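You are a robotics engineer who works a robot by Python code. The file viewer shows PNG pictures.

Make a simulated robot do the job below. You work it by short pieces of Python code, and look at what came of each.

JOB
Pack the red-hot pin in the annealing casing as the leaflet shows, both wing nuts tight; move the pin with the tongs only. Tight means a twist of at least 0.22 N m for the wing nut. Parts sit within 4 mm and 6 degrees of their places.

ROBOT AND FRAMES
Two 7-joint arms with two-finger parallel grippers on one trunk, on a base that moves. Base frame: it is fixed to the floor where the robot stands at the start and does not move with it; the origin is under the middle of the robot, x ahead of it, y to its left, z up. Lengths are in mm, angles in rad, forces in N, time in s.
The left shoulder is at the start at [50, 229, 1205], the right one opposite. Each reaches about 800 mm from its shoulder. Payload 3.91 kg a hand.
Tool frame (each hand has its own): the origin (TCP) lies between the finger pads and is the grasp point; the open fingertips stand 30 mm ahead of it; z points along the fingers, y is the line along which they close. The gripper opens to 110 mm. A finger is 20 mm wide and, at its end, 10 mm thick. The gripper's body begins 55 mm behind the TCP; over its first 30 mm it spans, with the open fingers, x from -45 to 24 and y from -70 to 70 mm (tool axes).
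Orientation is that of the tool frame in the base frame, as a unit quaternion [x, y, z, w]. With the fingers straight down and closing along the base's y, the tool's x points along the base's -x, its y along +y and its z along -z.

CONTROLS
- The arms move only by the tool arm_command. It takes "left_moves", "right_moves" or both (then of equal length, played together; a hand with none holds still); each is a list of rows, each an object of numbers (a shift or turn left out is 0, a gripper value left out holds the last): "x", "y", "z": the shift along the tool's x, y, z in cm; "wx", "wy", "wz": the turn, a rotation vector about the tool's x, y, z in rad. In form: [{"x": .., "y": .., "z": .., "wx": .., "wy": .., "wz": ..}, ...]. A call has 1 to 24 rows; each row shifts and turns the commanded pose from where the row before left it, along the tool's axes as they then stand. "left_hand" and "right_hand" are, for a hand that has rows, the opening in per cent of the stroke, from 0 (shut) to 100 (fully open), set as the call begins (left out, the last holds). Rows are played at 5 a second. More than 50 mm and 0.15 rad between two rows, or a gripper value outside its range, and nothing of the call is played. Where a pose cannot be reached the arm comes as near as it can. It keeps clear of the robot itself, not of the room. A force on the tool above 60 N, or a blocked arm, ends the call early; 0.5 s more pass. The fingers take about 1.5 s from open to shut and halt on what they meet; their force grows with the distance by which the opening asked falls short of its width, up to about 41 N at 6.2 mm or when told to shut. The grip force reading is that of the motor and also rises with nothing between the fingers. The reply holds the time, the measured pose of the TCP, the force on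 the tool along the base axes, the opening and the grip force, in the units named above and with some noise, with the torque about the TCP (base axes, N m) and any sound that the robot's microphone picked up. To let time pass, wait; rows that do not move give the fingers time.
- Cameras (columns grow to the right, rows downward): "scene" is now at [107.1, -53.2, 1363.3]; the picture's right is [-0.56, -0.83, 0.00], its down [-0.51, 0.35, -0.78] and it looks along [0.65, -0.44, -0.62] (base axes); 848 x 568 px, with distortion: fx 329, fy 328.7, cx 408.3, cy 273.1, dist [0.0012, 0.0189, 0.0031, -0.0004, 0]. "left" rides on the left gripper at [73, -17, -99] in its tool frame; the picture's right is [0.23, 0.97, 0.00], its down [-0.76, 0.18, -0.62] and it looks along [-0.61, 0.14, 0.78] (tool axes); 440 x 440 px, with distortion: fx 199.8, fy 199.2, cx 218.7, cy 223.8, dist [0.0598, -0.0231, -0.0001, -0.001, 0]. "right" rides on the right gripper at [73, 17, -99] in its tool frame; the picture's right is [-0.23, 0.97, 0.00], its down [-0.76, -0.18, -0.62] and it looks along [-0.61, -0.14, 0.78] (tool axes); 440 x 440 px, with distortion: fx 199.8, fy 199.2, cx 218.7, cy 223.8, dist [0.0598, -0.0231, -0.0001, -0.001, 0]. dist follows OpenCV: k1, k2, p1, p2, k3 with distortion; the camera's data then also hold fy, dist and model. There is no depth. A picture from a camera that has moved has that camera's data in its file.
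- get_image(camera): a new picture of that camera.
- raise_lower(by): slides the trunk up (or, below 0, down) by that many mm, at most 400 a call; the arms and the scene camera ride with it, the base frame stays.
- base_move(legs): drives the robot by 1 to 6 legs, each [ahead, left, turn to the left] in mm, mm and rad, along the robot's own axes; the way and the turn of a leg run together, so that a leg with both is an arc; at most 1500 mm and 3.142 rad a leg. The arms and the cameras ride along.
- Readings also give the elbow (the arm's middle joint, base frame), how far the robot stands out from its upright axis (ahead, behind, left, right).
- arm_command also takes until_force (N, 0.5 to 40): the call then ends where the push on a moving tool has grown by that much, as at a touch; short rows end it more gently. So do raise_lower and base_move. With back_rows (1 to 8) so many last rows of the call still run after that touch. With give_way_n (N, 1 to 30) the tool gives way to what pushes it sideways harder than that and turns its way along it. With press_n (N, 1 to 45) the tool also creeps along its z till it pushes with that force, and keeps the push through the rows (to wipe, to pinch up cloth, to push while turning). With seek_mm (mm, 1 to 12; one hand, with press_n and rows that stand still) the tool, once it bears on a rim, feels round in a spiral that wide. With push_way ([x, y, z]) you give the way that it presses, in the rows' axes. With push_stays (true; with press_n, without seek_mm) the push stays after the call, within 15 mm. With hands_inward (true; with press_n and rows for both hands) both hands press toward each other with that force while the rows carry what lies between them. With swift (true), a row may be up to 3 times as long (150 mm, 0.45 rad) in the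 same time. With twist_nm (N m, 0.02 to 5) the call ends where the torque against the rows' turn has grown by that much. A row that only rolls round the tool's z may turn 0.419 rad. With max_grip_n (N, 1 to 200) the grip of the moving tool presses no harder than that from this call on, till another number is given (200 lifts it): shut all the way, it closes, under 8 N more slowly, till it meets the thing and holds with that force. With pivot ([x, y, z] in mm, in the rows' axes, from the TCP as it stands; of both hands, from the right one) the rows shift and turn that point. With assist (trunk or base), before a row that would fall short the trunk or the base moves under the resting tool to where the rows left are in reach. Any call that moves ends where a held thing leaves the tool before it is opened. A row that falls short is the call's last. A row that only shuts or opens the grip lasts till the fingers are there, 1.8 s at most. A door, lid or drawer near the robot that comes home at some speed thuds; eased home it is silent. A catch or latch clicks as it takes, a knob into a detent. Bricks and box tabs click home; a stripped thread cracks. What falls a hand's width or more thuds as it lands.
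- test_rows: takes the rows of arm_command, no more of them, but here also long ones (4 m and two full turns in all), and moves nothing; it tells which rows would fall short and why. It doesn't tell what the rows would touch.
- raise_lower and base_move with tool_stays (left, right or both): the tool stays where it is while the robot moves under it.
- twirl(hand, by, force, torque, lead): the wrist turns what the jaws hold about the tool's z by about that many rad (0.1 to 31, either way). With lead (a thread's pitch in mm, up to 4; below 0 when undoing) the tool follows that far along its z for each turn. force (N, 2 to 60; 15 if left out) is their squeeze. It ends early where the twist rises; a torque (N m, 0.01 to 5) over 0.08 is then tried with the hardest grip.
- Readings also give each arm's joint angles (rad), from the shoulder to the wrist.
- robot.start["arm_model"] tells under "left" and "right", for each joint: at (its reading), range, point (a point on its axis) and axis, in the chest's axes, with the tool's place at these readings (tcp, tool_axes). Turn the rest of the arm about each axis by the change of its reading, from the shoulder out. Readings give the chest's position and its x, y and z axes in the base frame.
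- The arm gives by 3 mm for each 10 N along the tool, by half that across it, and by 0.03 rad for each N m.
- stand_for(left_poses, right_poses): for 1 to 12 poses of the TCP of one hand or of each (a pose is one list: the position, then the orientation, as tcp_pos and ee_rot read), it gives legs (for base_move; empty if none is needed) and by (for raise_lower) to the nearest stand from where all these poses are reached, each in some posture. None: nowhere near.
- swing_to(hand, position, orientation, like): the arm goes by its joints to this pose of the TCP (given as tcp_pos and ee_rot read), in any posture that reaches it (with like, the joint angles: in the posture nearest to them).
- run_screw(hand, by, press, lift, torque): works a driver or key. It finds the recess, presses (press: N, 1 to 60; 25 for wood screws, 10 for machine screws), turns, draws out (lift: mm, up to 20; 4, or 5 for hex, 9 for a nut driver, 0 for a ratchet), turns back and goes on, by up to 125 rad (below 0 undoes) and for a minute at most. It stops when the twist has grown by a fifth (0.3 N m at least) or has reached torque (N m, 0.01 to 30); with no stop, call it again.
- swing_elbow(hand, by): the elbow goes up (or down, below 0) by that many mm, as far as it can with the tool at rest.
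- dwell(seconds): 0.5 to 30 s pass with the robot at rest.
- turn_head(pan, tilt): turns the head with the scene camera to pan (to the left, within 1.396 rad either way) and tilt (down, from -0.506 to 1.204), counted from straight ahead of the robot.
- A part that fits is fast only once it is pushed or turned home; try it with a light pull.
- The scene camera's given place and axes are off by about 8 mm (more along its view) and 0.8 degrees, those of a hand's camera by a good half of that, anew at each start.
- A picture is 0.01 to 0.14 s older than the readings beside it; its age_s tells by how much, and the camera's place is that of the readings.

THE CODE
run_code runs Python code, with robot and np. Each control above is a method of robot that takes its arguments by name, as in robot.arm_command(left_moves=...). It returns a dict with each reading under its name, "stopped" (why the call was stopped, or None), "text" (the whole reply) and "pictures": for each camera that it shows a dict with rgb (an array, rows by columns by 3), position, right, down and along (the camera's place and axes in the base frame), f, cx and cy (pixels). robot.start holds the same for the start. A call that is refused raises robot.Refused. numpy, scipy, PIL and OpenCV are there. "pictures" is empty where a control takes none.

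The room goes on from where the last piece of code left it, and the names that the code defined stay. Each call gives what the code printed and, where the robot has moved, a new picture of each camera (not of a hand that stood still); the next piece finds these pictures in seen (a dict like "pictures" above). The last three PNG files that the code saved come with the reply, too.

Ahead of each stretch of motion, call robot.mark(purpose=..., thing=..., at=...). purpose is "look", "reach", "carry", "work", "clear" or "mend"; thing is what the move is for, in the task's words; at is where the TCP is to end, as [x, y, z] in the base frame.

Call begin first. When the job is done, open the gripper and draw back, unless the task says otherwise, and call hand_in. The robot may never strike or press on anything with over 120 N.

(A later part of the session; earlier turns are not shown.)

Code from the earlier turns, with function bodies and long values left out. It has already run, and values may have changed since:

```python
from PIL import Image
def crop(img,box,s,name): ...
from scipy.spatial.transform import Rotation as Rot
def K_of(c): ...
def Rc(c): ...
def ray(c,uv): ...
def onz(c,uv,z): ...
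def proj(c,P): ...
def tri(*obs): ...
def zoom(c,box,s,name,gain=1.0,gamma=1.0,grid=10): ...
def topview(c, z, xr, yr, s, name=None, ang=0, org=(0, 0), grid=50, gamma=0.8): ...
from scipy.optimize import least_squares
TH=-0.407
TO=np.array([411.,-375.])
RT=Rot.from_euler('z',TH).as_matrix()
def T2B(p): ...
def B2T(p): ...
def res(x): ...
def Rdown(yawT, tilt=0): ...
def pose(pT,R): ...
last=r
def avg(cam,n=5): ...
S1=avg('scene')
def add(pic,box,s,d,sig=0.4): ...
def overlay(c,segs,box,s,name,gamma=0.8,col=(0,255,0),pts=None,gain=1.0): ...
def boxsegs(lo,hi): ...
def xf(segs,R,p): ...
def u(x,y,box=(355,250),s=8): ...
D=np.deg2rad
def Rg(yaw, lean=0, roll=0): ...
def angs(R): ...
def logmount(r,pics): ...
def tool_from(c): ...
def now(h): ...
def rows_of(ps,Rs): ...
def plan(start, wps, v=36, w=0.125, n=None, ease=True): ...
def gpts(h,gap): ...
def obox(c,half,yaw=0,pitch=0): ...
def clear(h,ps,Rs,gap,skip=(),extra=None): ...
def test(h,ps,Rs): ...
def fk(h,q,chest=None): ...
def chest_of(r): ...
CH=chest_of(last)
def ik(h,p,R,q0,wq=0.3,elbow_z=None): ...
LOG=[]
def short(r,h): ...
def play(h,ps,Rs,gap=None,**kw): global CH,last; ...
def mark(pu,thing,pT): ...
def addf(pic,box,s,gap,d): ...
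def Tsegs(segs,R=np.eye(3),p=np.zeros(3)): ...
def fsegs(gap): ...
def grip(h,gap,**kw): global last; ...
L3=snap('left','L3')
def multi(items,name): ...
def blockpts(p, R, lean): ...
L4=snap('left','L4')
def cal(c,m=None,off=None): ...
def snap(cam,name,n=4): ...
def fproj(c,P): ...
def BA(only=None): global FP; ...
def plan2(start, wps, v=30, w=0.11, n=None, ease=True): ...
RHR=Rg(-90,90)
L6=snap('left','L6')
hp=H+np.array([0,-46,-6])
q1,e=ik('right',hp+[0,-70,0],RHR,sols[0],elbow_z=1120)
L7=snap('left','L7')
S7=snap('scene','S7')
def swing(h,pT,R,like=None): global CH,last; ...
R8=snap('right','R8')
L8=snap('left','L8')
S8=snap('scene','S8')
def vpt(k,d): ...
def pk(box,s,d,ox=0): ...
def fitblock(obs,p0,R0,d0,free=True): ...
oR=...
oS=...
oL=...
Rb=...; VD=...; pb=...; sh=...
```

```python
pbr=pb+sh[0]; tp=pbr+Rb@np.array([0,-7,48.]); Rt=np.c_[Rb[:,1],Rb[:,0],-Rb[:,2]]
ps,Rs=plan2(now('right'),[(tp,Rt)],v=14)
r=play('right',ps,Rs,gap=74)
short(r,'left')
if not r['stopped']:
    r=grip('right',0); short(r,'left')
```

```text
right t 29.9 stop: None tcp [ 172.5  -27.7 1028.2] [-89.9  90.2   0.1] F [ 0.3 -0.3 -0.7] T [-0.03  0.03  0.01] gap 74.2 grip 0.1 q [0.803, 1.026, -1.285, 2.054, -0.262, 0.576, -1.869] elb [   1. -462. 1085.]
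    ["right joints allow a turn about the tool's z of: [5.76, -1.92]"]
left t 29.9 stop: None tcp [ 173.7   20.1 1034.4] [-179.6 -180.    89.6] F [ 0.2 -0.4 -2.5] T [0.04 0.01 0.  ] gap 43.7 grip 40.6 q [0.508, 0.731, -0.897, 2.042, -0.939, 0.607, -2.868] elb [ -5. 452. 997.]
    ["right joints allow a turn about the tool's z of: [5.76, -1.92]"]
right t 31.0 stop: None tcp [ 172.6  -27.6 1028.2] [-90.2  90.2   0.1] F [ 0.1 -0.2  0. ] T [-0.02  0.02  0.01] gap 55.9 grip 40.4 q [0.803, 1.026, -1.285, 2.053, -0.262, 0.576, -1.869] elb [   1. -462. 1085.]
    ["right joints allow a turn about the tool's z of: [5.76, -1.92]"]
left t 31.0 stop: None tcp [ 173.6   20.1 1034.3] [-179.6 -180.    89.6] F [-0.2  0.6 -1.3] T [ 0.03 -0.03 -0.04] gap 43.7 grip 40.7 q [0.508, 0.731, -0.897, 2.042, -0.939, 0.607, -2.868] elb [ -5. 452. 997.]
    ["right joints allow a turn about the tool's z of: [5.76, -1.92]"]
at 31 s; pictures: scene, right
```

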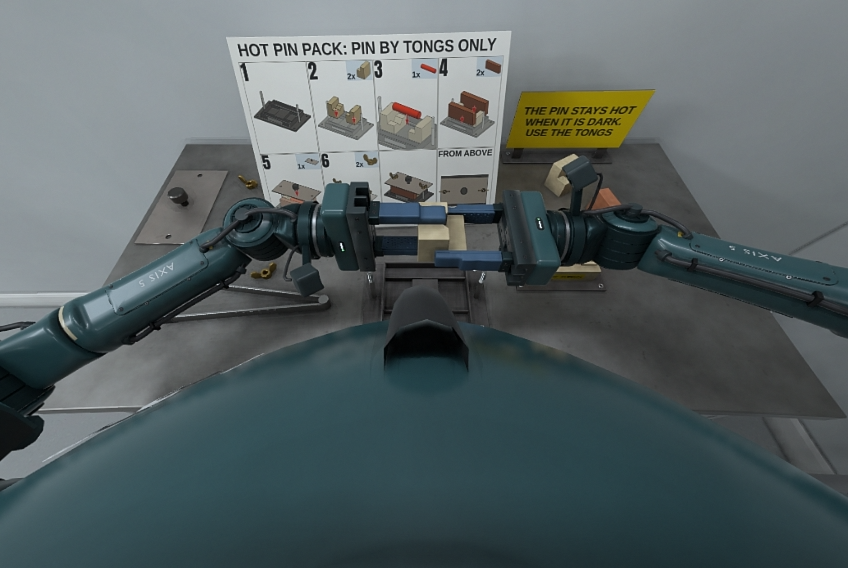

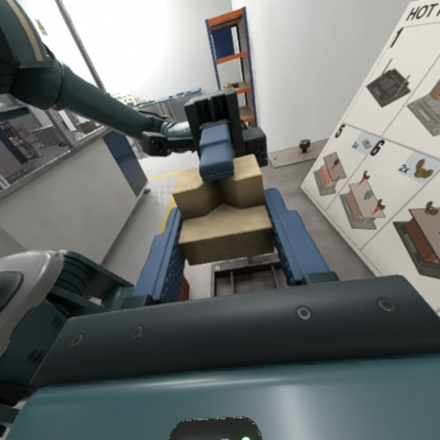

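```python
PT=BA(only=('stud','hinge','nut','cF','cB'))
def at(c,box,s,xy,z): return B2T(onz(cal(c),(xy[0]/s+box[0]-.5,xy[1]/s+box[1]-.5),z)).round(1)
zt_=PT['hinge'][2]
for n,xy in dict(farTip=(194,735),farJaw=(435,759),nearTip=(56,993),nearJaw=(331,973),farMid=(800,801),nearMid=(800,933)).items(): print(n,at(S1,(115,155),6,xy,zt_))
topview(cal(L3),zt_,(130,270),(230,360),8,'a.png',ang=TH,org=TO,grid=10)
topview(cal(S1),zt_,(100,270),(140,500),3.5,'b.png',ang=TH,org=TO,grid=20)
im=[topview(cal(c),z,(115,255),(-100,110),3.2,ang=TH,org=TO,grid=20,gamma=0.6) for c,z in[(L4,873),(L6,873),(L4,866),(L6,866)]]
o=Image.new('RGB',(im[0].width*2,im[0].height*2))
for i,m in enumerate(im): o.paste(m,((i%2)*m.width,(i//2)*m.height))
o.save('c.png')
```

```text
scene [-0.007  -0.01   -0.0062 -2.3591 -1.7707 -2.592 ]
left [-0.0022  0.0037 -0.0008 -0.469   1.7914  0.9304]
right [  0.0025   0.0032   0.0009  -4.5999 -10.2621   0.2446]
{'S0': [-0.1, 0.0, -0.3], 'R0': [0.1, 0.1, -0.0], 'S1': [0.2, 0.0, 0.3], 'R1': [-0.1, -0.1, -0.0], 'L1': [-0.2, -0.1, 0.2], 'L2': [0.3, 0.2, 0.0], 'L3': [-0.3, -0.2, -0.1], 'L4': [-0.1, -0.2, 0.1], 'S4': [0.0, 0.0, -0.0], 'R4': [-0.0, -0.0, 0.0], 'L5': [0.2, 0.1, -0.2]}
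rms 0.51 finger [ 9.28 29.96  0.78]
[]
nut1 [225.9 280.6 859.8] [0.6 0.5 1.3]
nut2 [444.5 367.2 861.3] [1.3 0.6 2.2]
hinge [167.8 169.4 872.1] [0.6 0.6 1.2]
cBL [235.1  93.7 858.5] [1.9 0.9 2.5]
cBR [237.8 -81.9 856.6] [1.1 0.9 1.7]
studL [182.3  89.4 933.4] [0.5 0.5 1.2]
studR [184.6 -78.2 932.7] [1.5 1.2 2.2]
cFL [128.2  93.2 856.4] [0.7 0.6 1.4]
cFR [129.1 -83.1 856.2] [1.1 0.9 1.9]
farTip [208.1 466.8 872.1]
farJaw [200.6 398.2 872.1]
nearTip [130.9 466.8 872.1]
nearJaw [136.5 400.4 872.1]
farMid [187.8 294.5 872.1]
nearMid [148.3 283.5 872.1]
at 31 s; pictures: a.png, b.png, c.png
```

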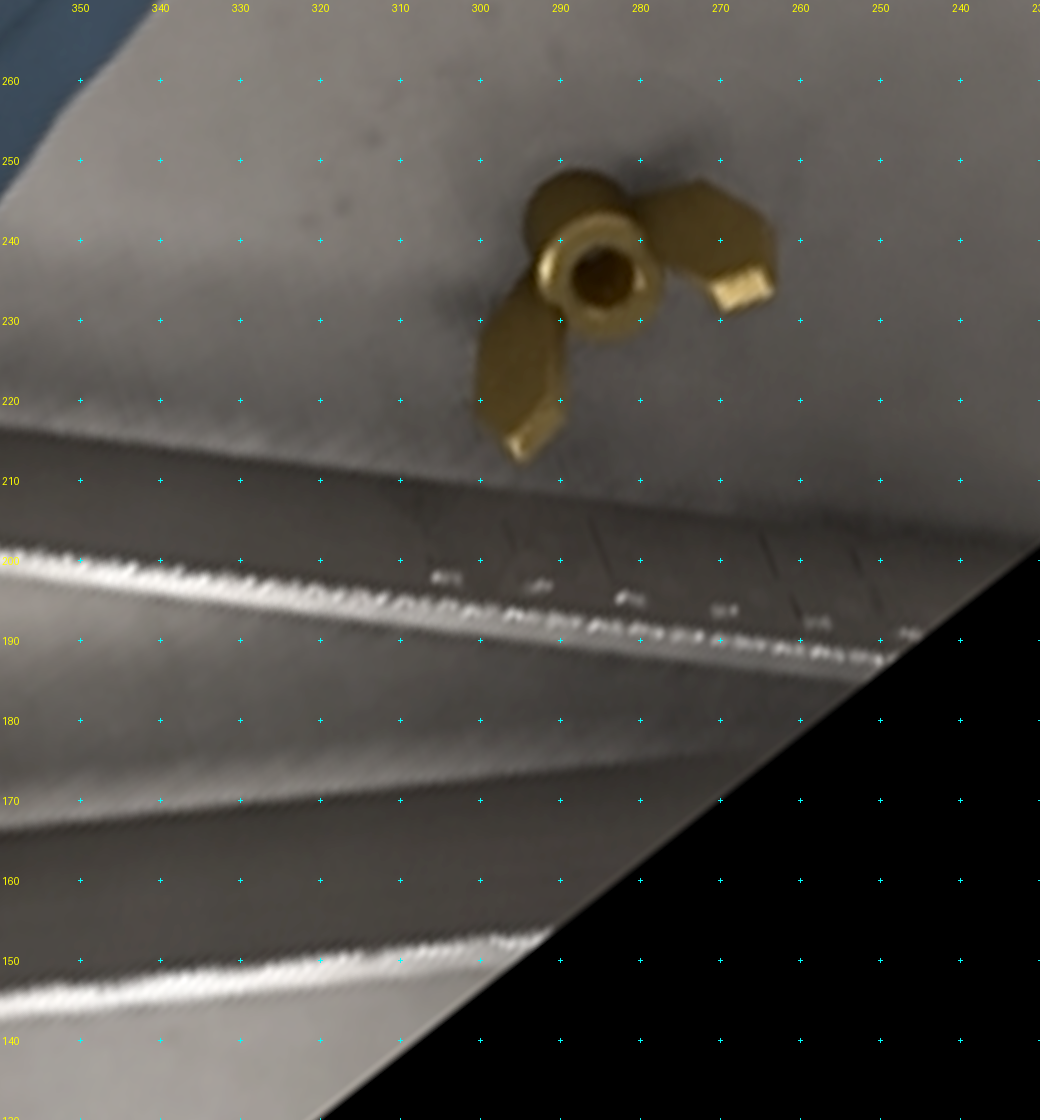

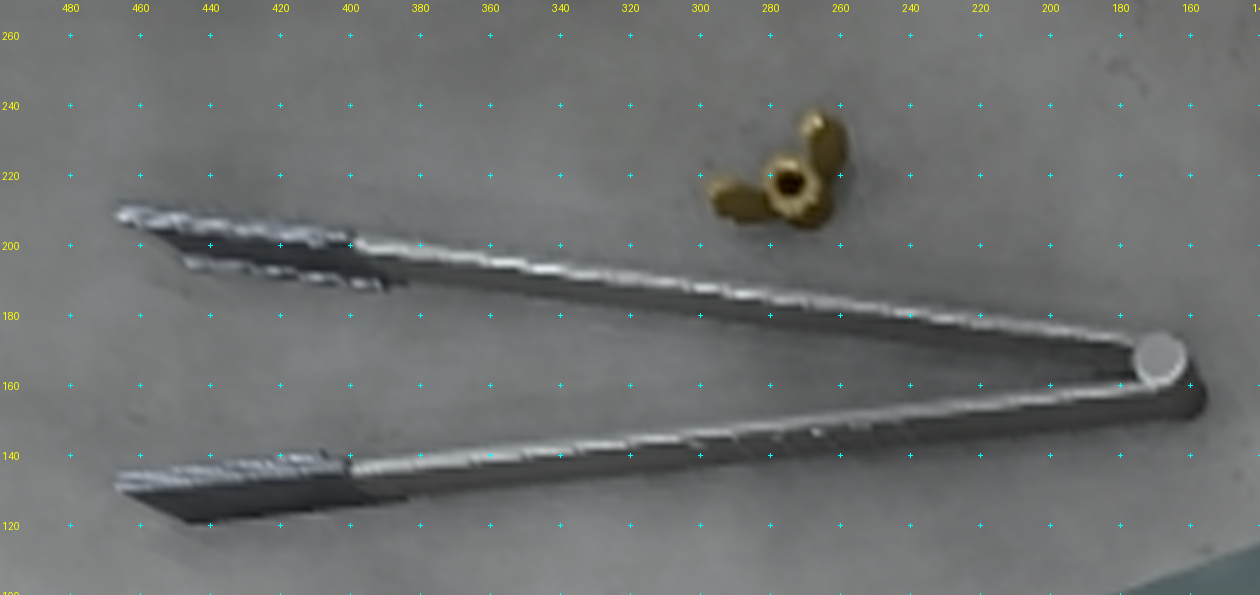

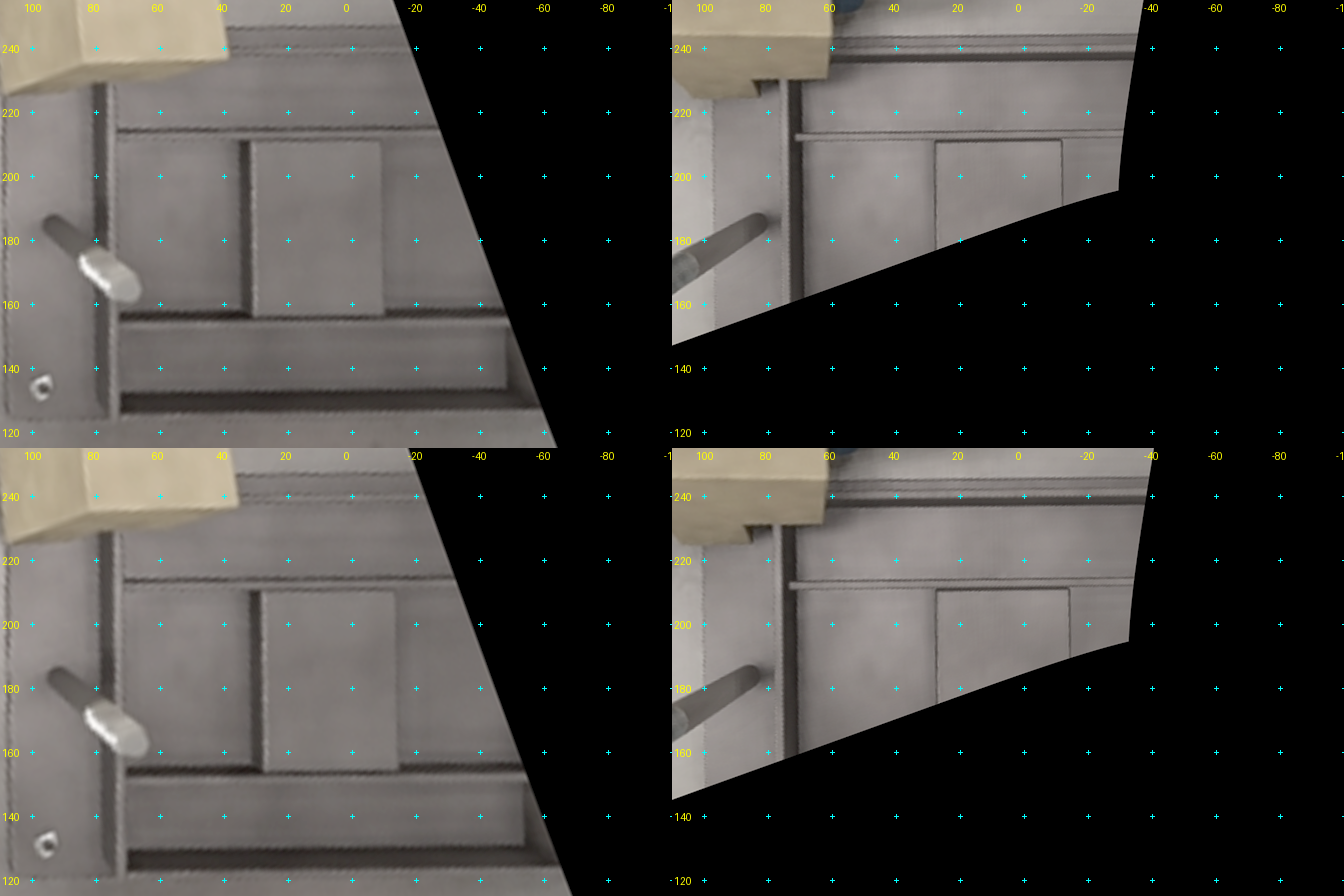

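```python
st=now('left'); RW=Rg(89.7,-30); pw=np.array([168,335,975.])
ps,Rs=plan2(st,[(st[0]+[0,48,0],st[1]),(np.array([172,200,1030.]),Rot.from_matrix(np.array([st[1],RW])).mean().as_matrix()),(pw,RW)],v=36,w=0.135)
print(len(ps),clear('left',ps,Rs,70),test('left',ps,Rs))
q=np.array(last['left_joint angles'])
for p,R in list(zip(ps,Rs))[::3]:
    q,e=ik('left',p,R,q); print(q.round(2),round(e,1),fk('left',q)[2][3].round())
```

```text
22 {'studL': 29.3} left hand would fall short: row 11 (row 11: joint 4 at its end (1 is at the shoulder); short by 10.0 mm and 0.105 rad; another posture of the arm reaches the last pose; with assist the robot looks for a place from which the rows are in reach)
[ 0.51  0.74 -0.9   2.05 -0.94  0.6  -2.86] 0.0 [  -4.  451. 1000.]
[ 0.36  1.01 -0.71  2.12 -0.77  0.68 -2.92] 0.0 [ -55.  509. 1044.]
[ 0.49  1.29 -0.82  2.33 -1.21  0.43 -2.25] 0.0 [ -73.  548. 1123.]
[ 0.53  1.32 -0.72  2.49 -1.89  0.72 -1.33] 0.0 [ -74.  551. 1134.]
[ 0.28  0.63 -0.11  2.49 -2.14  1.82 -1.33] 9.2 [-43. 435. 967.]
[ 0.46  0.84 -0.37  2.49 -2.21  1.99 -1.  ] 0.0 [ -20.  479. 1021.]
[ 0.94  1.05 -1.01  2.37 -2.1   1.99 -0.63] 0.0 [  11.  514. 1113.]
[ 1.34  1.04 -1.55  2.23 -1.98  1.99 -0.42] 0.0 [  39.  511. 1164.]
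at 31 s; pictures: scene
```

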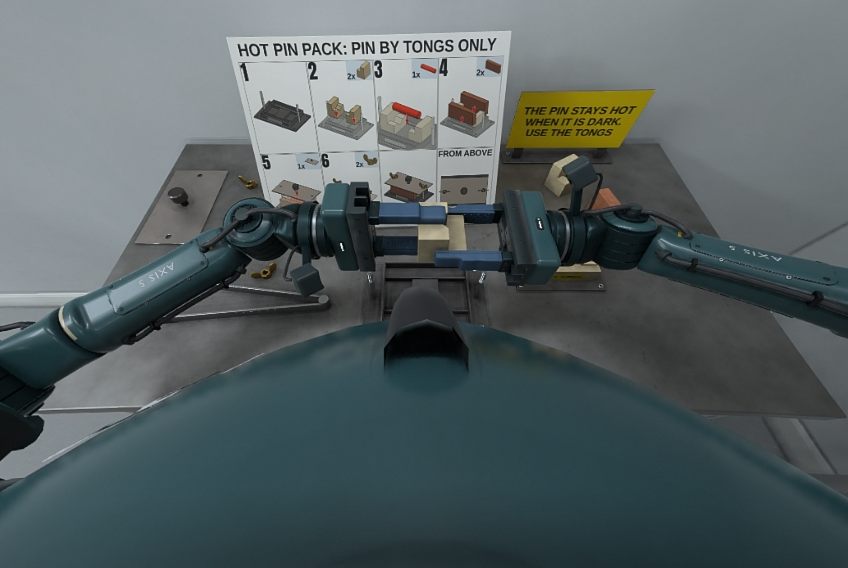

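```python
for lean,z in [(-35,882),(-35,930),(-30,882),(-30,950),(-20,975),(-25,882)]:
    for ez in (1100,1200):
        q,e=ik('left',np.array([168,325,z]),Rg(89.7,lean),np.array([1.34,1.04,-1.55,2.2,-1.98,1.9,-.42]),elbow_z=ez); print(lean,z,q.round(2),round(e,1),fk('left',q)[2][3].round())
RW=Rg(89.7,-20); pw=np.array([168,325,965.])
ps,Rs=plan2(st,[(st[0]+[0,48,0],st[1]),(np.array([200,190,1010.]),Rg(65,35,20)),(pw,RW)],v=36,w=0.135)
print(len(ps),clear('left',ps,Rs,70),test('left',ps,Rs))
q=np.array(last['left_joint angles'])
for p,R in list(zip(ps,Rs))[::3]:
    q,e=ik('left',p,R,q); print(q.round(2),round(e,1),fk('left',q)[2][3].round())
```

```text
-35 882 [ 1.05  0.9  -1.55  2.08 -2.27  1.96 -0.39] 0.0 [  48.  485. 1100.]
-35 882 [ 1.61  0.78 -2.22  2.08 -2.    1.62 -0.17] 0.0 [ 101.  460. 1200.]
-35 930 [ 1.26  0.93 -1.65  2.16 -2.11  1.99 -0.34] 0.2 [  59.  491. 1141.]
-35 930 [ 1.6   0.88 -2.03  2.16 -1.96  1.79 -0.24] 0.0 [  81.  480. 1200.]
-30 882 [ 1.01  0.95 -1.48  2.1  -2.25  1.9  -0.43] 0.0 [  35.  495. 1100.]
-30 882 [ 1.61  0.85 -2.19  2.1  -2.    1.56 -0.22] 0.0 [  86.  476. 1200.]
-30 950 [ 1.22  0.99 -1.5   2.2  -2.06  1.99 -0.4 ] 0.2 [  44.  503. 1141.]
-30 950 [ 1.59  0.96 -1.92  2.2  -1.93  1.79 -0.31] 0.0 [  61.  498. 1200.]
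-20 975 [ 1.03  1.07 -1.14  2.24 -1.98  1.99 -0.53] 0.1 [  14.  517. 1125.]
-20 975 [ 1.57  1.1  -1.76  2.24 -1.83  1.74 -0.44] 0.0 [  26.  521. 1200.]
-25 882 [ 0.96  1.   -1.4   2.12 -2.23  1.84 -0.47] 0.0 [  22.  504. 1100.]
-25 882 [ 1.61  0.92 -2.16  2.12 -2.    1.5  -0.27] 0.0 [  71.  489. 1200.]
23 {'studL': 29.3} every row is in reach
[ 0.51  0.74 -0.9   2.05 -0.94  0.6  -2.86] 0.0 [  -4.  451. 1000.]
[ 0.38  0.98 -0.72  2.09 -0.74  0.71 -2.9 ] 0.0 [ -49.  503. 1038.]
[ 0.53  1.17 -0.85  2.17 -0.88  0.58 -2.38] 0.0 [ -51.  533. 1093.]
[ 0.73  1.22 -0.96  2.21 -1.22  0.67 -1.67] 0.0 [ -42.  539. 1121.]
[ 0.9   1.19 -1.01  2.18 -1.39  0.96 -1.17] 0.0 [ -22.  535. 1130.]
[ 1.03  1.17 -1.07  2.14 -1.49  1.3  -0.9 ] 0.0 [  -9.  532. 1141.]
[ 1.11  1.14 -1.16  2.19 -1.7   1.6  -0.67] 0.0 [   2.  528. 1146.]
[ 1.13  1.1  -1.28  2.23 -1.93  1.87 -0.52] 0.0 [  15.  521. 1142.]
at 31 s; pictures: scene
```

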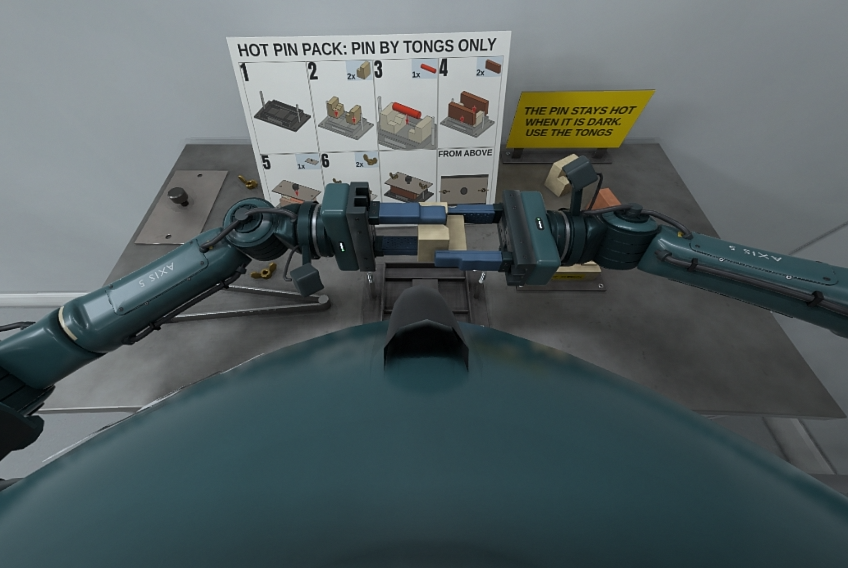

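```python
mark('clear','V-block (left hand lets go)',pw)
r=grip('left',70); short(r,'right')
st=now('left')
ps,Rs=plan2(st,[(st[0]+[0,48,0],st[1]),(np.array([200,190,1010.]),Rg(65,35,20)),(pw,RW)],v=36,w=0.135)
r=play('left',ps,Rs); short(r,'right')
st=now('right')
heldR=np.array([(x,y,z) for x in(-15,29) for y in(-28,28) for z in(-7,48)],float)
tgt=np.array([183.2,-37.7-7,854+48+32]); Rf=Rg(-89.4,0)
ps,Rs=plan2(st,[(np.array([180,-38,1005.]),Rg(-89.6,30)),(tgt+[0,0,25],Rf),(tgt,Rf)],v=20,w=0.11)
print(len(ps),clear('right',ps,Rs,56,extra=heldR),test('right',ps,Rs))
```

```text
left t 31.8 stop: None tcp [ 173.8   20.2 1034.4] [-179.6 -180.    89.6] F [-0.6 -1.   0.8] T [ 0.02  0.01 -0.03] gap 69.8 grip 0.1 q [0.508, 0.731, -0.897, 2.042, -0.939, 0.607, -2.868] elb [  -3.  448. 1000.]
    ["left joints allow a turn about the tool's z of: [0.349, -6.283]"]
right t 31.8 stop: None tcp [ 172.6  -27.7 1027.7] [-90.1  90.1   0.1] F [0.1 0.1 0.2] T [-0.06 -0.01 -0.04] gap 55.9 grip 41.0 q [0.805, 1.026, -1.286, 2.053, -0.264, 0.576, -1.868] elb [   1. -462. 1085.]
    ["left joints allow a turn about the tool's z of: [0.349, -6.283]"]
left t 36.6 stop: None tcp [171.1 324.  965.6] [ 89.8 -20.    0.2] F [ 0.5 -0.1 -0.6] T [0. 0. 0.] gap 69.8 grip 0.1 q [1.18, 1.086, -1.349, 2.225, -1.955, 1.89, -0.487] elb [  18.  520. 1145.]
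    ["left joints allow a turn about the tool's z of: [2.443, -3.491]"]
right t 36.6 stop: None tcp [ 172.8  -27.7 1028.3] [-90.   90.1   0.2] F [-0.4  0.1 -0.4] T [-0.02 -0.02  0.03] gap 55.9 grip 41.1 q [0.803, 1.026, -1.286, 2.053, -0.264, 0.576, -1.868] elb [   1. -456. 1082.]
    ["left joints allow a turn about the tool's z of: [2.443, -3.491]"]
19 {'studR': 27.0, 'rim': 11.5, 'table': 34.0} every row is in reach
at 37 s; pictures: scene, right, left
```

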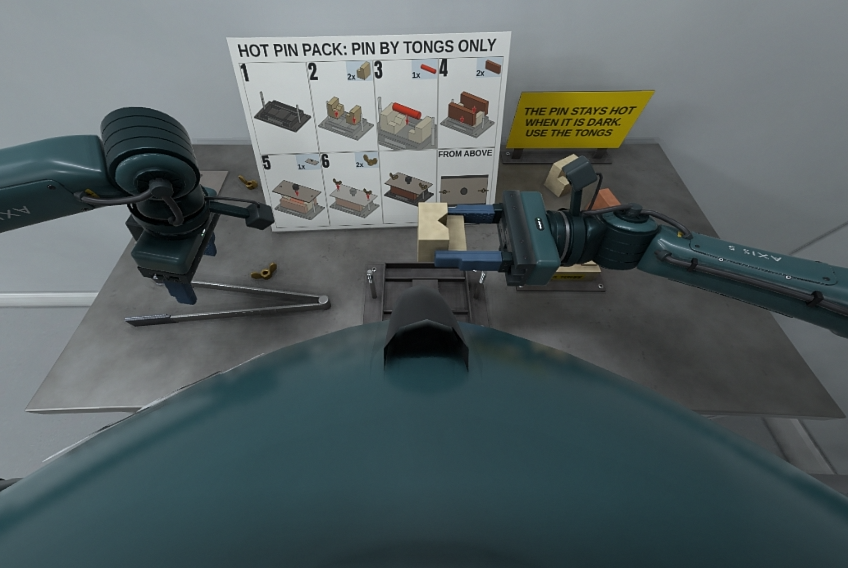

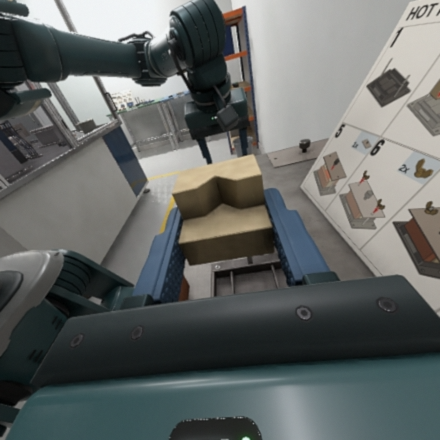

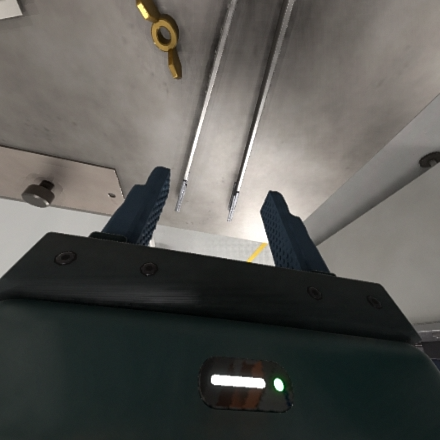

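```python
R9=snap('right','R9'); S9=snap('scene','S9'); L9=snap('left','L9')
mark('carry',"V-block to the casing's right pocket",tgt-[0,0,32])
r=play('right',ps,Rs)
R10=snap('right','R10'); S10=snap('scene','S10'); p,R=tool_from(R10); print(p,angs(R))
zoom(R10,(110,30,330,290),4.5,'a.png',gamma=0.6)
multi([(cal(R9),(165,145,290,275),5.5),(cal(S9),(400,185,480,275),8)],'b.png')
```

```text
right t 40.9 stop: None tcp [183.3 -44.9 931.3] [-89.3   0.2   0.4] F [ 0.2 -0.1 -0.1] T [ 0.01 -0.04  0.01] gap 55.9 grip 40.7 q [1.948, 0.309, -2.265, 2.004, -1.429, 0.913, -0.065] elb [ 152. -283. 1301.]
    ["right joints allow a turn about the tool's z of: [3.142, -2.967]"]
[184.37816504 -44.00279984 930.30939128] [-89.28307829   0.23400465   0.38937502]
at 41 s; pictures: scene, right, a.png, b.png
```

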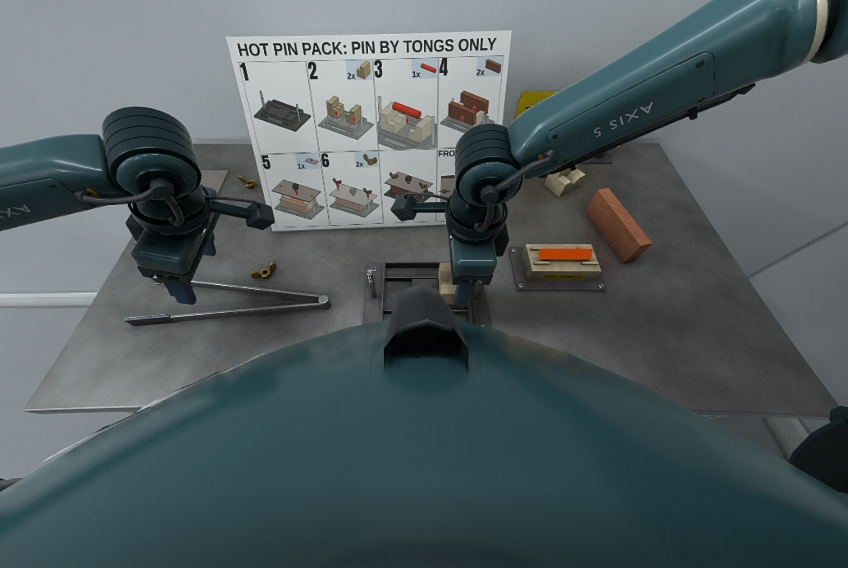

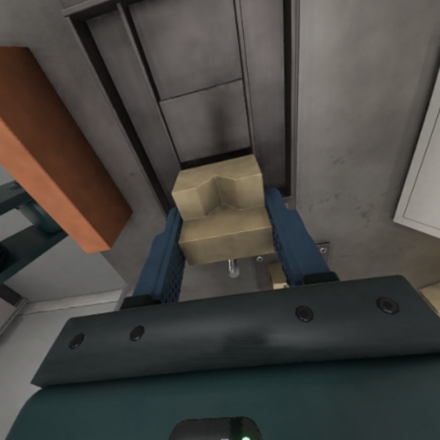

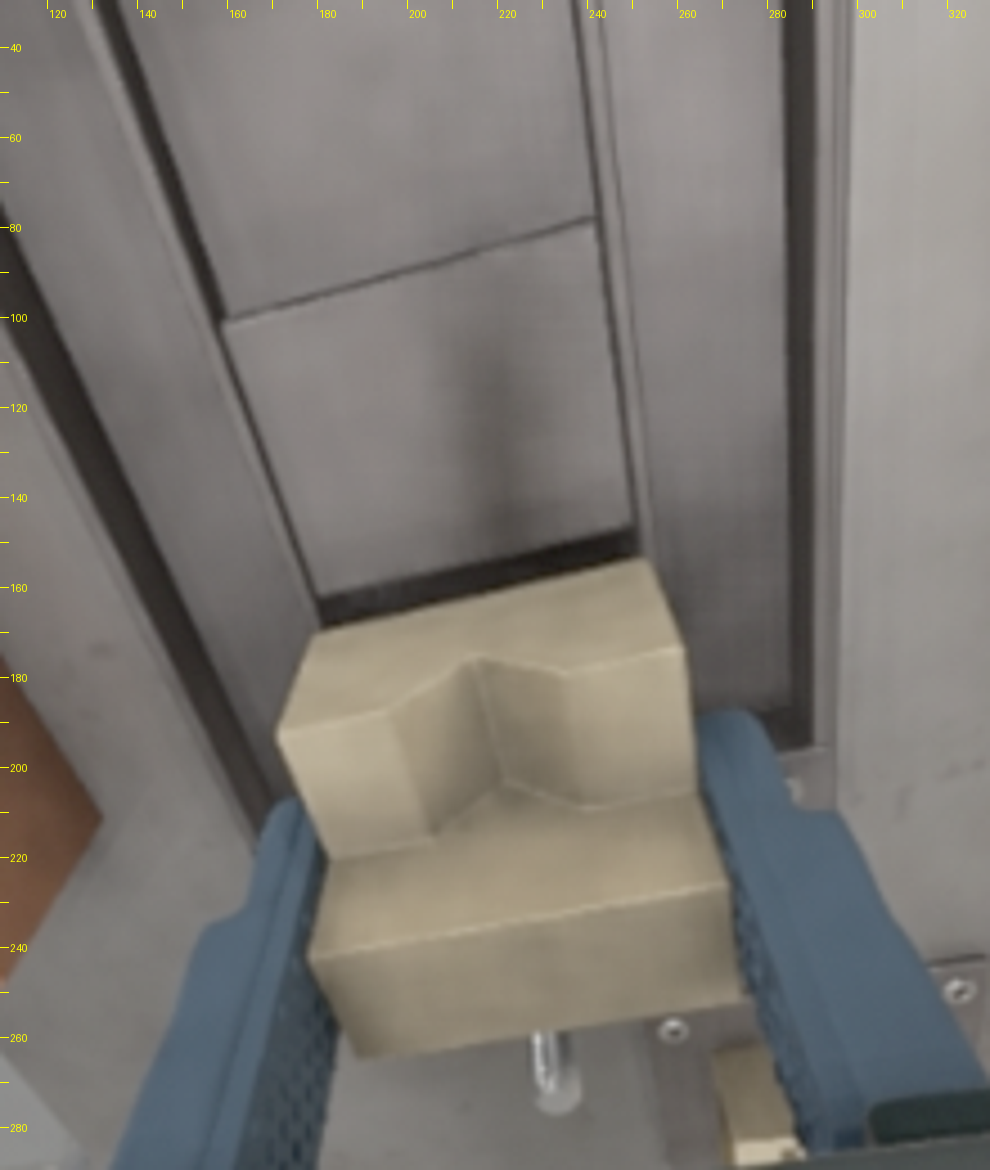

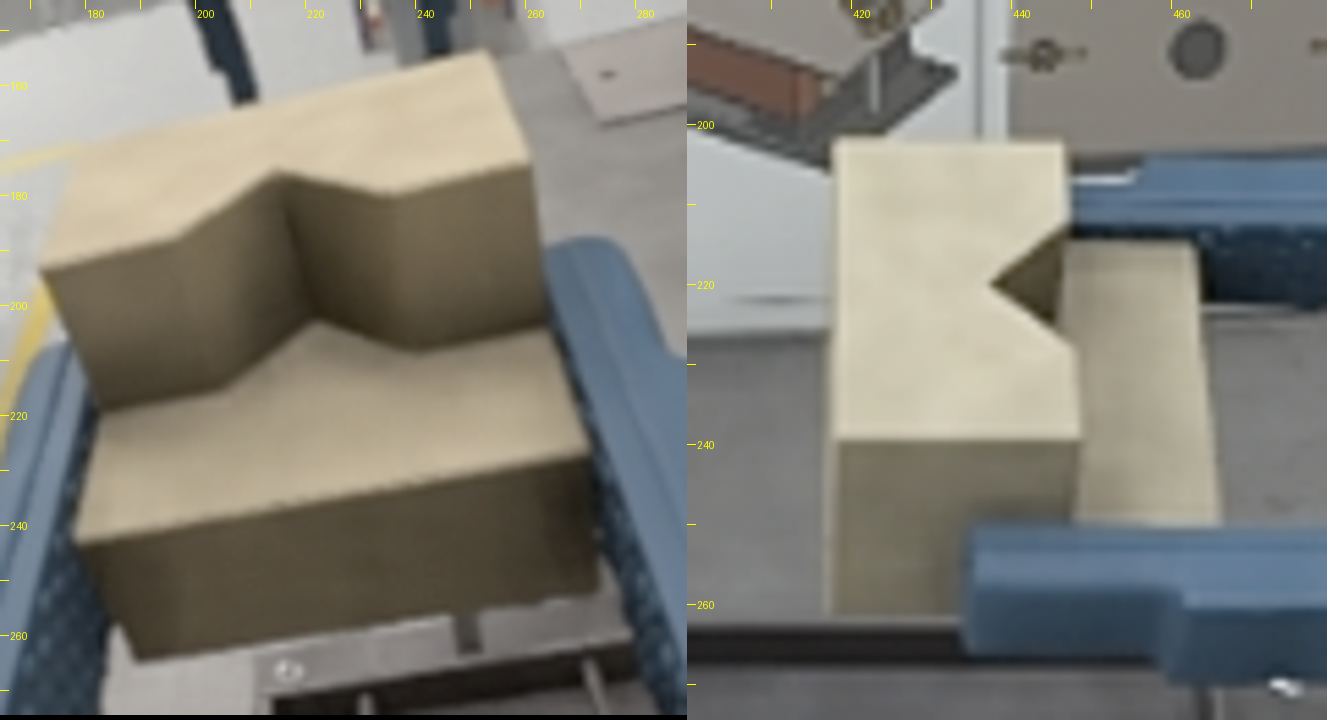

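```python
add('R10',(110,30),4.5,dict(plFL=(224,321),plBL=(594,219),plFR=(320,598),plBR=(633,526),studR=(557,1091),crFL=(673,1030),crBL=(960,991)))
add('L5',(120,0),4.5,dict(plBL=(189,356)))
add('L4',(90,70),5,dict(plFL=(1024,73)))
add('S1',(355,250),8,dict(plBL=(457,238),plBR=(661,238)))
add('R0',(175,175),11,dict(plFR=(462,552),plFL=(662,577),plBR=(426,747),plBL=(616,768)))
PT=BA(only=('pl','stud','cr'))
o10=pk((110,30),4.5,{(-1,1,'b'):(315,634),(1,1,'b'):(646,556),(-1,1,'s'):(277,735),(1,1,'s'):(684,647),(-1,0,'s'):(329,858),(1,0,'s'):(698,793),(-1,0,'t'):(309,958),(1,0,'t'):(729,883),(-1,-1,'t'):(359,1059),(0,1,'v'):(476,658),(0,0,'v'):(503,780)})
p,R=tool_from(R10)
pb,Rb,_,sh=fitblock([(R10,o10)],p+R@[7,0,48],R@np.c_[[0,1,0],[1,0,0],[0,0,-1]].astype(float),VD,free=False)
print(pb,Rb.round(3),R.T@(pb-p),p)
```

```text
scene [-0.0059 -0.0101 -0.006  -2.1659 -0.9458 -2.8154]
left [-0.0022  0.0026 -0.0012 -0.3097  1.9885  0.2609]
right [ 0.0035  0.0034  0.0002 -4.6121 -9.9873 -0.3291]
{'S0': [-0.1, 0.0, -0.3], 'R0': [0.1, 0.2, -0.1], 'S1': [0.2, 0.1, 0.2], 'R1': [-0.1, -0.0, 0.0], 'L1': [-0.2, 0.1, 0.1], 'L2': [0.3, 0.2, -0.0], 'L3': [-0.4, -0.2, -0.2], 'L4': [-0.1, -0.1, 0.2], 'S4': [0.0, -0.0, 0.0], 'R4': [-0.0, 0.0, 0.0], 'L5': [0.3, -0.3, -0.1], 'R10': [0.1, -0.0, 0.1]}
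rms 0.51 finger [ 9.3  29.82  0.94]
[]
crBL [ 281.4 -156.7  854.2] [0.7 1.2 1.5]
crFL [ 206.9 -156.9  854.2] [0.5 0.7 1.2]
crFR [ 207.7 -291.2  854.2] [0.8 0.9 1.5]
studL [182.   89.2 933.3] [0.4 0.4 1. ]
studR [183.8 -77.9 932.8] [0.5 0.7 1. ]
plFL [154.6  26.6 864.6] [0.5 0.5 1.3]
plBL [210.2  27.4 865.9] [0.4 0.5 1.4]
plFR [154.7 -16.2 865.1] [0.6 0.6 1.4]
plBR [211.1 -15.4 865.2] [0.5 0.6 1.5]
rms 1.35 dims [55.  42.9 55.4 33.2 19.9 20.9] shifts [-0. -0.  0.]
[183.90542963 -37.3655509  881.56563048] [[ 1.    -0.01   0.011]
 [ 0.01   1.     0.001]
 [-0.011 -0.001  1.   ]] [ 6.4435018  -0.05838802 48.77200677] [184.37816504 -44.00279984 930.30939128]
at 41 s; pictures: none, as the robot has not moved
```

```python
def descend(h,p_xy,R,z_contact,over=2.5,f=5,fast=5,slow=1.3,st=None,zfine=5,**kw):
    p0,R0_=st or now(h); zs=[]; z=p0[2]
    zs=list(np.linspace(z,z_contact+zfine,max(2,int(np.ceil((z-z_contact-zfine)/fast))+1))[1:]) if z>z_contact+zfine+1 else []
    z=zs[-1] if zs else z
    zs+=list(np.linspace(z,z_contact-over,max(2,int(np.ceil((z-z_contact+over)/slow))+1))[1:])
    ps=[p0]+[np.array([p_xy[0],p_xy[1],zz]) for zz in zs]; Rs=[R0_]+[R]*len(zs)
    return play(h,ps,Rs,until_force=f,**kw)
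Rtb=R.T@Rb; ptb=R.T@(pb-p)
Rbt=Rot.from_euler('z',D(0.5)).as_matrix(); Rn=Rbt@Rtb.T; pn=np.array([183.2,-37.9,854])-Rn@ptb
print(pn,angs(Rn))
r=descend('right',pn,Rn,pn[2])
p,R=now('right'); print(p, p+R@ptb)
```

```text
[183.12859201 -44.59100787 902.73865082] [-89.33950433   0.28936801  -0.24325119]
right t 42.7 stop: stopped in row 6 (right hand): the force on the tool changed by as much as was asked; the commanded pose now lies on the row's line, as far along as the tool got tcp [182.3 -45.1 912.9] [-89.5   0.2  -0.4] F [ 0.3 -1.7  0.3] T [-0.09  0.01 -0.08] gap 55.9 grip 41.2 q [1.871, 0.321, -2.246, 1.997, -1.531, 0.934, -0.012] elb [ 159. -288. 1282.]
    ["right joints allow a turn about the tool's z of: [3.142, -2.967]", "stopped in row 6 (right hand): the force on the tool changed by as much as was asked; the commanded pose now lies on the row's line, as far along as the tool got"]
[183.24736715 -44.26732282 913.69312902] [183.38965749 -37.75291242 864.93071543]
at 43 s; pictures: scene, right
```

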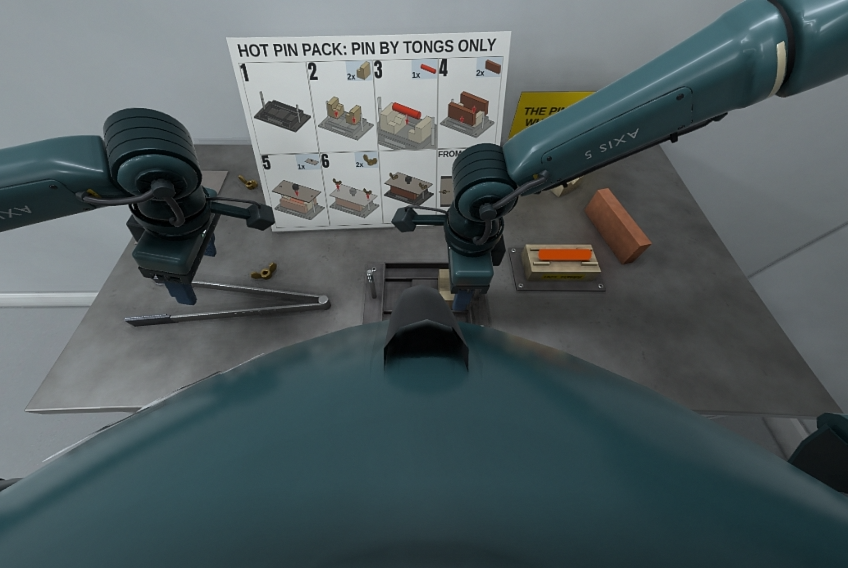

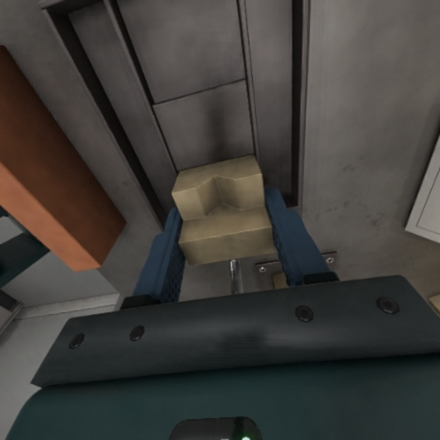

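```python
R11=snap('right','R11')
def vsegs(d):
    W,L,Hh,Hs,Hv,Tw=d
    return boxsegs((-W/2,-L/2,0),(W/2,-L/2+Tw,Hh))+boxsegs((-W/2,-L/2+Tw,0),(W/2,L/2,Hs))
zoom(R11,(150,130,290,215),9,'a.png',gamma=0.55)
topview(cal(R11),865,(120,245),(-30,80),8,'b.png',ang=TH,org=TO,grid=10,gamma=0.55)
r=robot.dwell(seconds=0.5); short(r,'right')
```

```text
right t 43.2 stop: None tcp [182.3 -45.  913. ] [-89.5   0.1  -0.3] F [ 0.8 -2.5 -0.2] T [-0.14 -0.01 -0.04] gap 55.9 grip 40.8 q [1.871, 0.319, -2.246, 1.997, -1.529, 0.935, -0.012] elb [ 159. -288. 1282.]
at 43 s; pictures: scene, a.png, b.png
```

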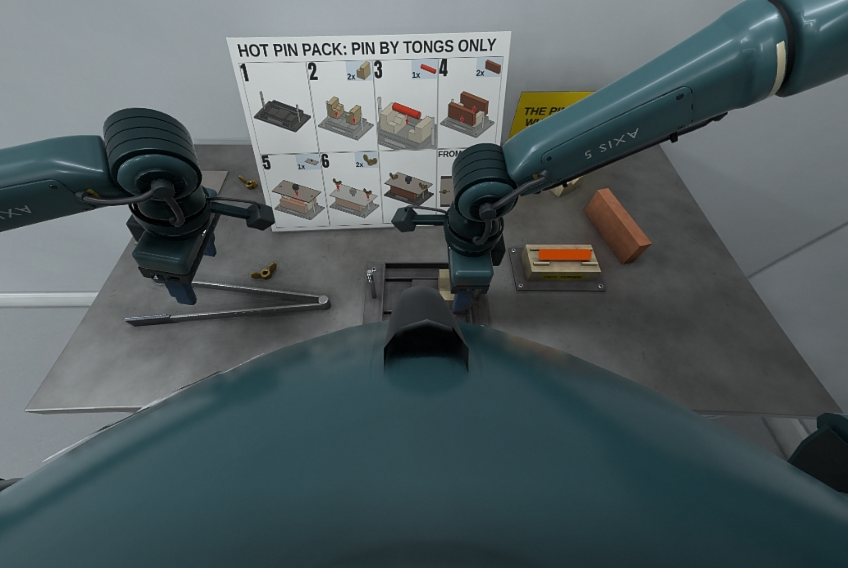

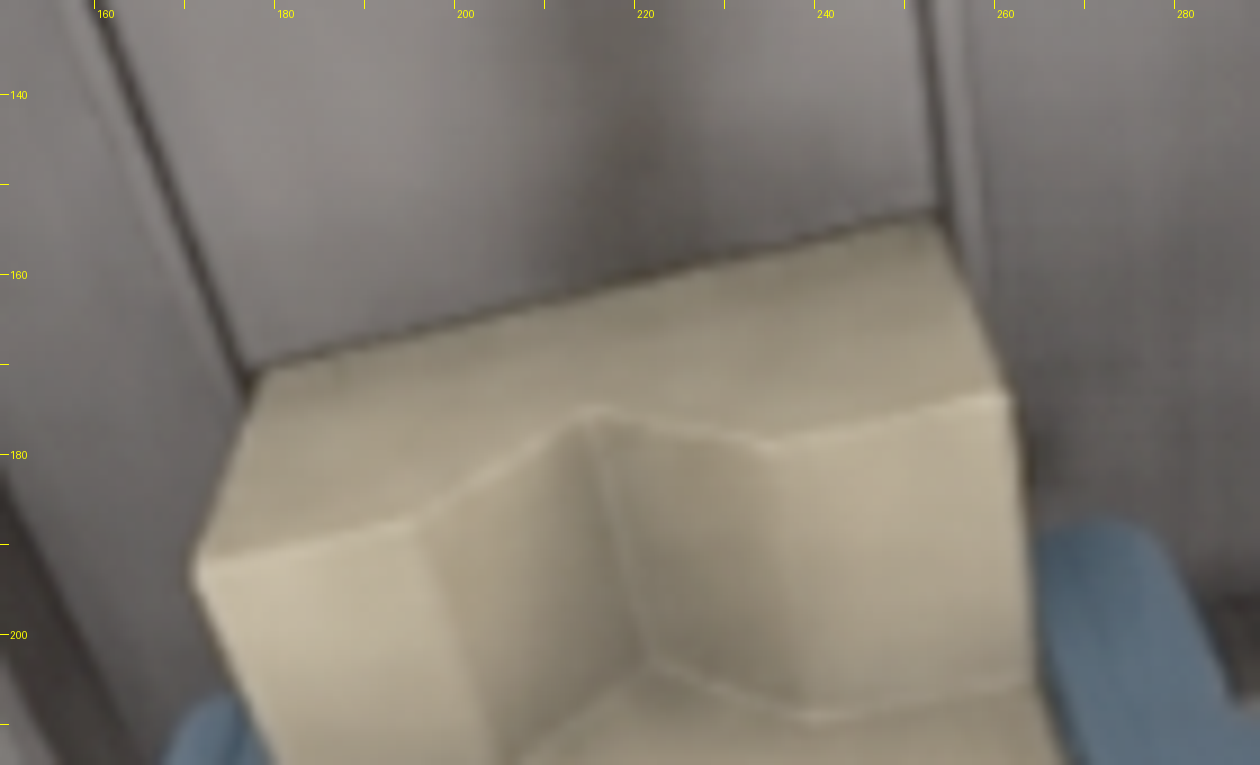

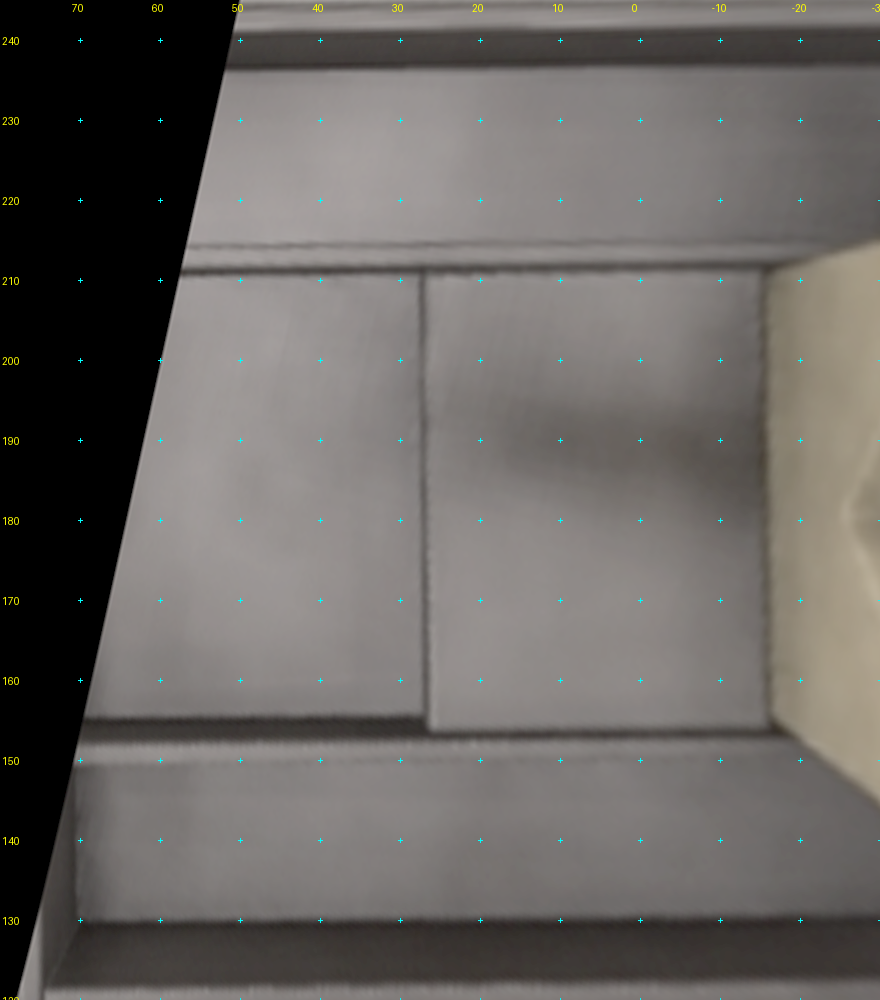

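```python
st=now('right')
r=descend('right',st[0][:2]+[-0.4,-0.8],st[1],902.7,st=st,fast=2,f=6)
p,R=now('right'); print(p, p+R@ptb)
```

```text
right t 45.9 stop: stopped in row 10 (right hand): the force on the tool changed by as much as was asked; the commanded pose now lies on the row's line, as far along as the tool got tcp [181.7 -45.1 905.7] [-89.4   0.3  -0.3] F [ 0.1 -1.5  1.5] T [0.02 0.06 0.04] gap 55.9 grip 40.7 q [1.852, 0.318, -2.255, 1.991, -1.553, 0.922, -0.005] elb [ 164. -286. 1276.]
    ["right joints allow a turn about the tool's z of: [2.967, -2.967]", "stopped in row 10 (right hand): the force on the tool changed by as much as was asked; the commanded pose now lies on the row's line, as far along as the tool got"]
[182.06165979 -44.39311783 904.78607189] [182.24998294 -37.75101589 856.04104358]
at 46 s; pictures: scene, right
```

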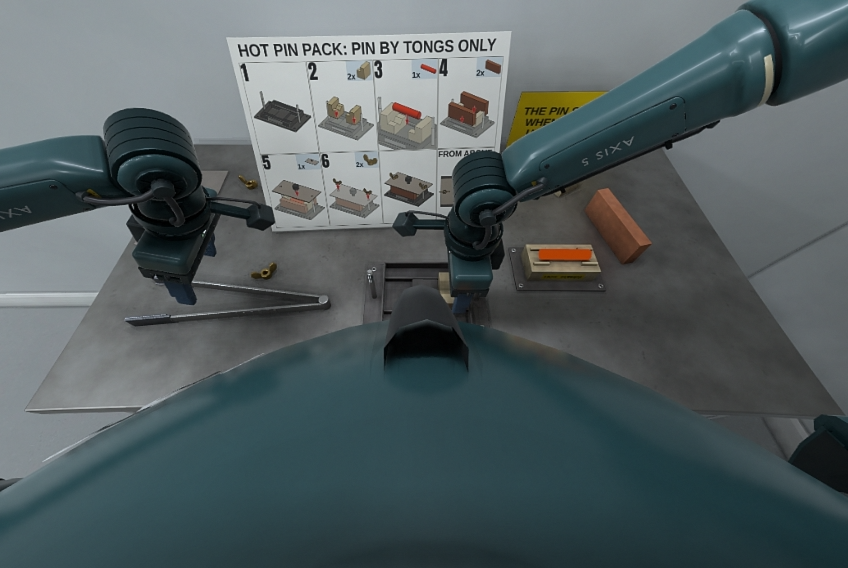

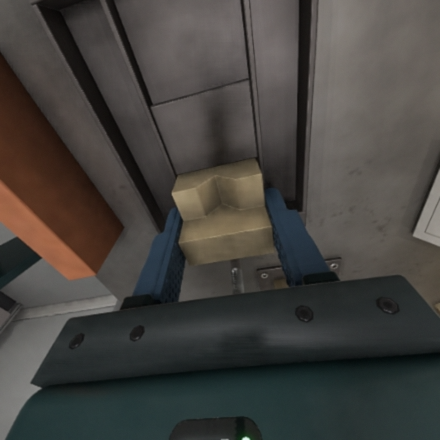

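```python
A,B,C,Dd=[PT['v2'+k] for k in 'ABCD']; print(A,B,C,Dd,PT['v2G'])
wv=(B-A+C-Dd)[:2]; wv/=np.linalg.norm(wv); yaw2=np.degrees(np.arctan2(-wv[0],wv[1])); print(yaw2)
g2=np.r_[((C+Dd)/2)[:2],850.5+47]; R2=Rg(yaw2,25)
mark('clear','first V-block',(182,-44,985))
r=grip('right',70)
st=now('right')
pre2=g2-R2[:,2]*20+[0,0,42]
ps,Rs=plan(st,[(st[0]+[0,0,50],-89.4,0),((200,-70,1000),-93,3),((350,-240,1010),-130,20),(pre2,yaw2,25)],v=36)
print(len(ps),clear('right',ps[2:],Rs[2:],76),test('right',ps+[g2],Rs+[R2]))
```

```text
[ 456.51889589 -248.4980407   905.1061091 ] [ 486.93711689 -295.84622838  906.05569956] [ 467.59732455 -306.94662398  905.33365202] [ 437.8009553  -259.39531866  903.90027473] [ 419.92486106 -271.95820294  851.73461324]
-147.60450201311306
right t 46.5 stop: None tcp [181.7 -45.1 905.6] [-89.4   0.3  -0.3] F [-0.1 -0.8 -0.3] T [ 0.02 -0.    0.  ] gap 69.9 grip 0.1 q [1.852, 0.318, -2.255, 1.991, -1.553, 0.922, -0.005] elb [ 164. -286. 1274.]
    ["right joints allow a turn about the tool's z of: [2.967, -2.967]"]
15 {'leafback': 35.7, 'studR': 34.1} every row is in reach
at 46 s; pictures: scene, right
```

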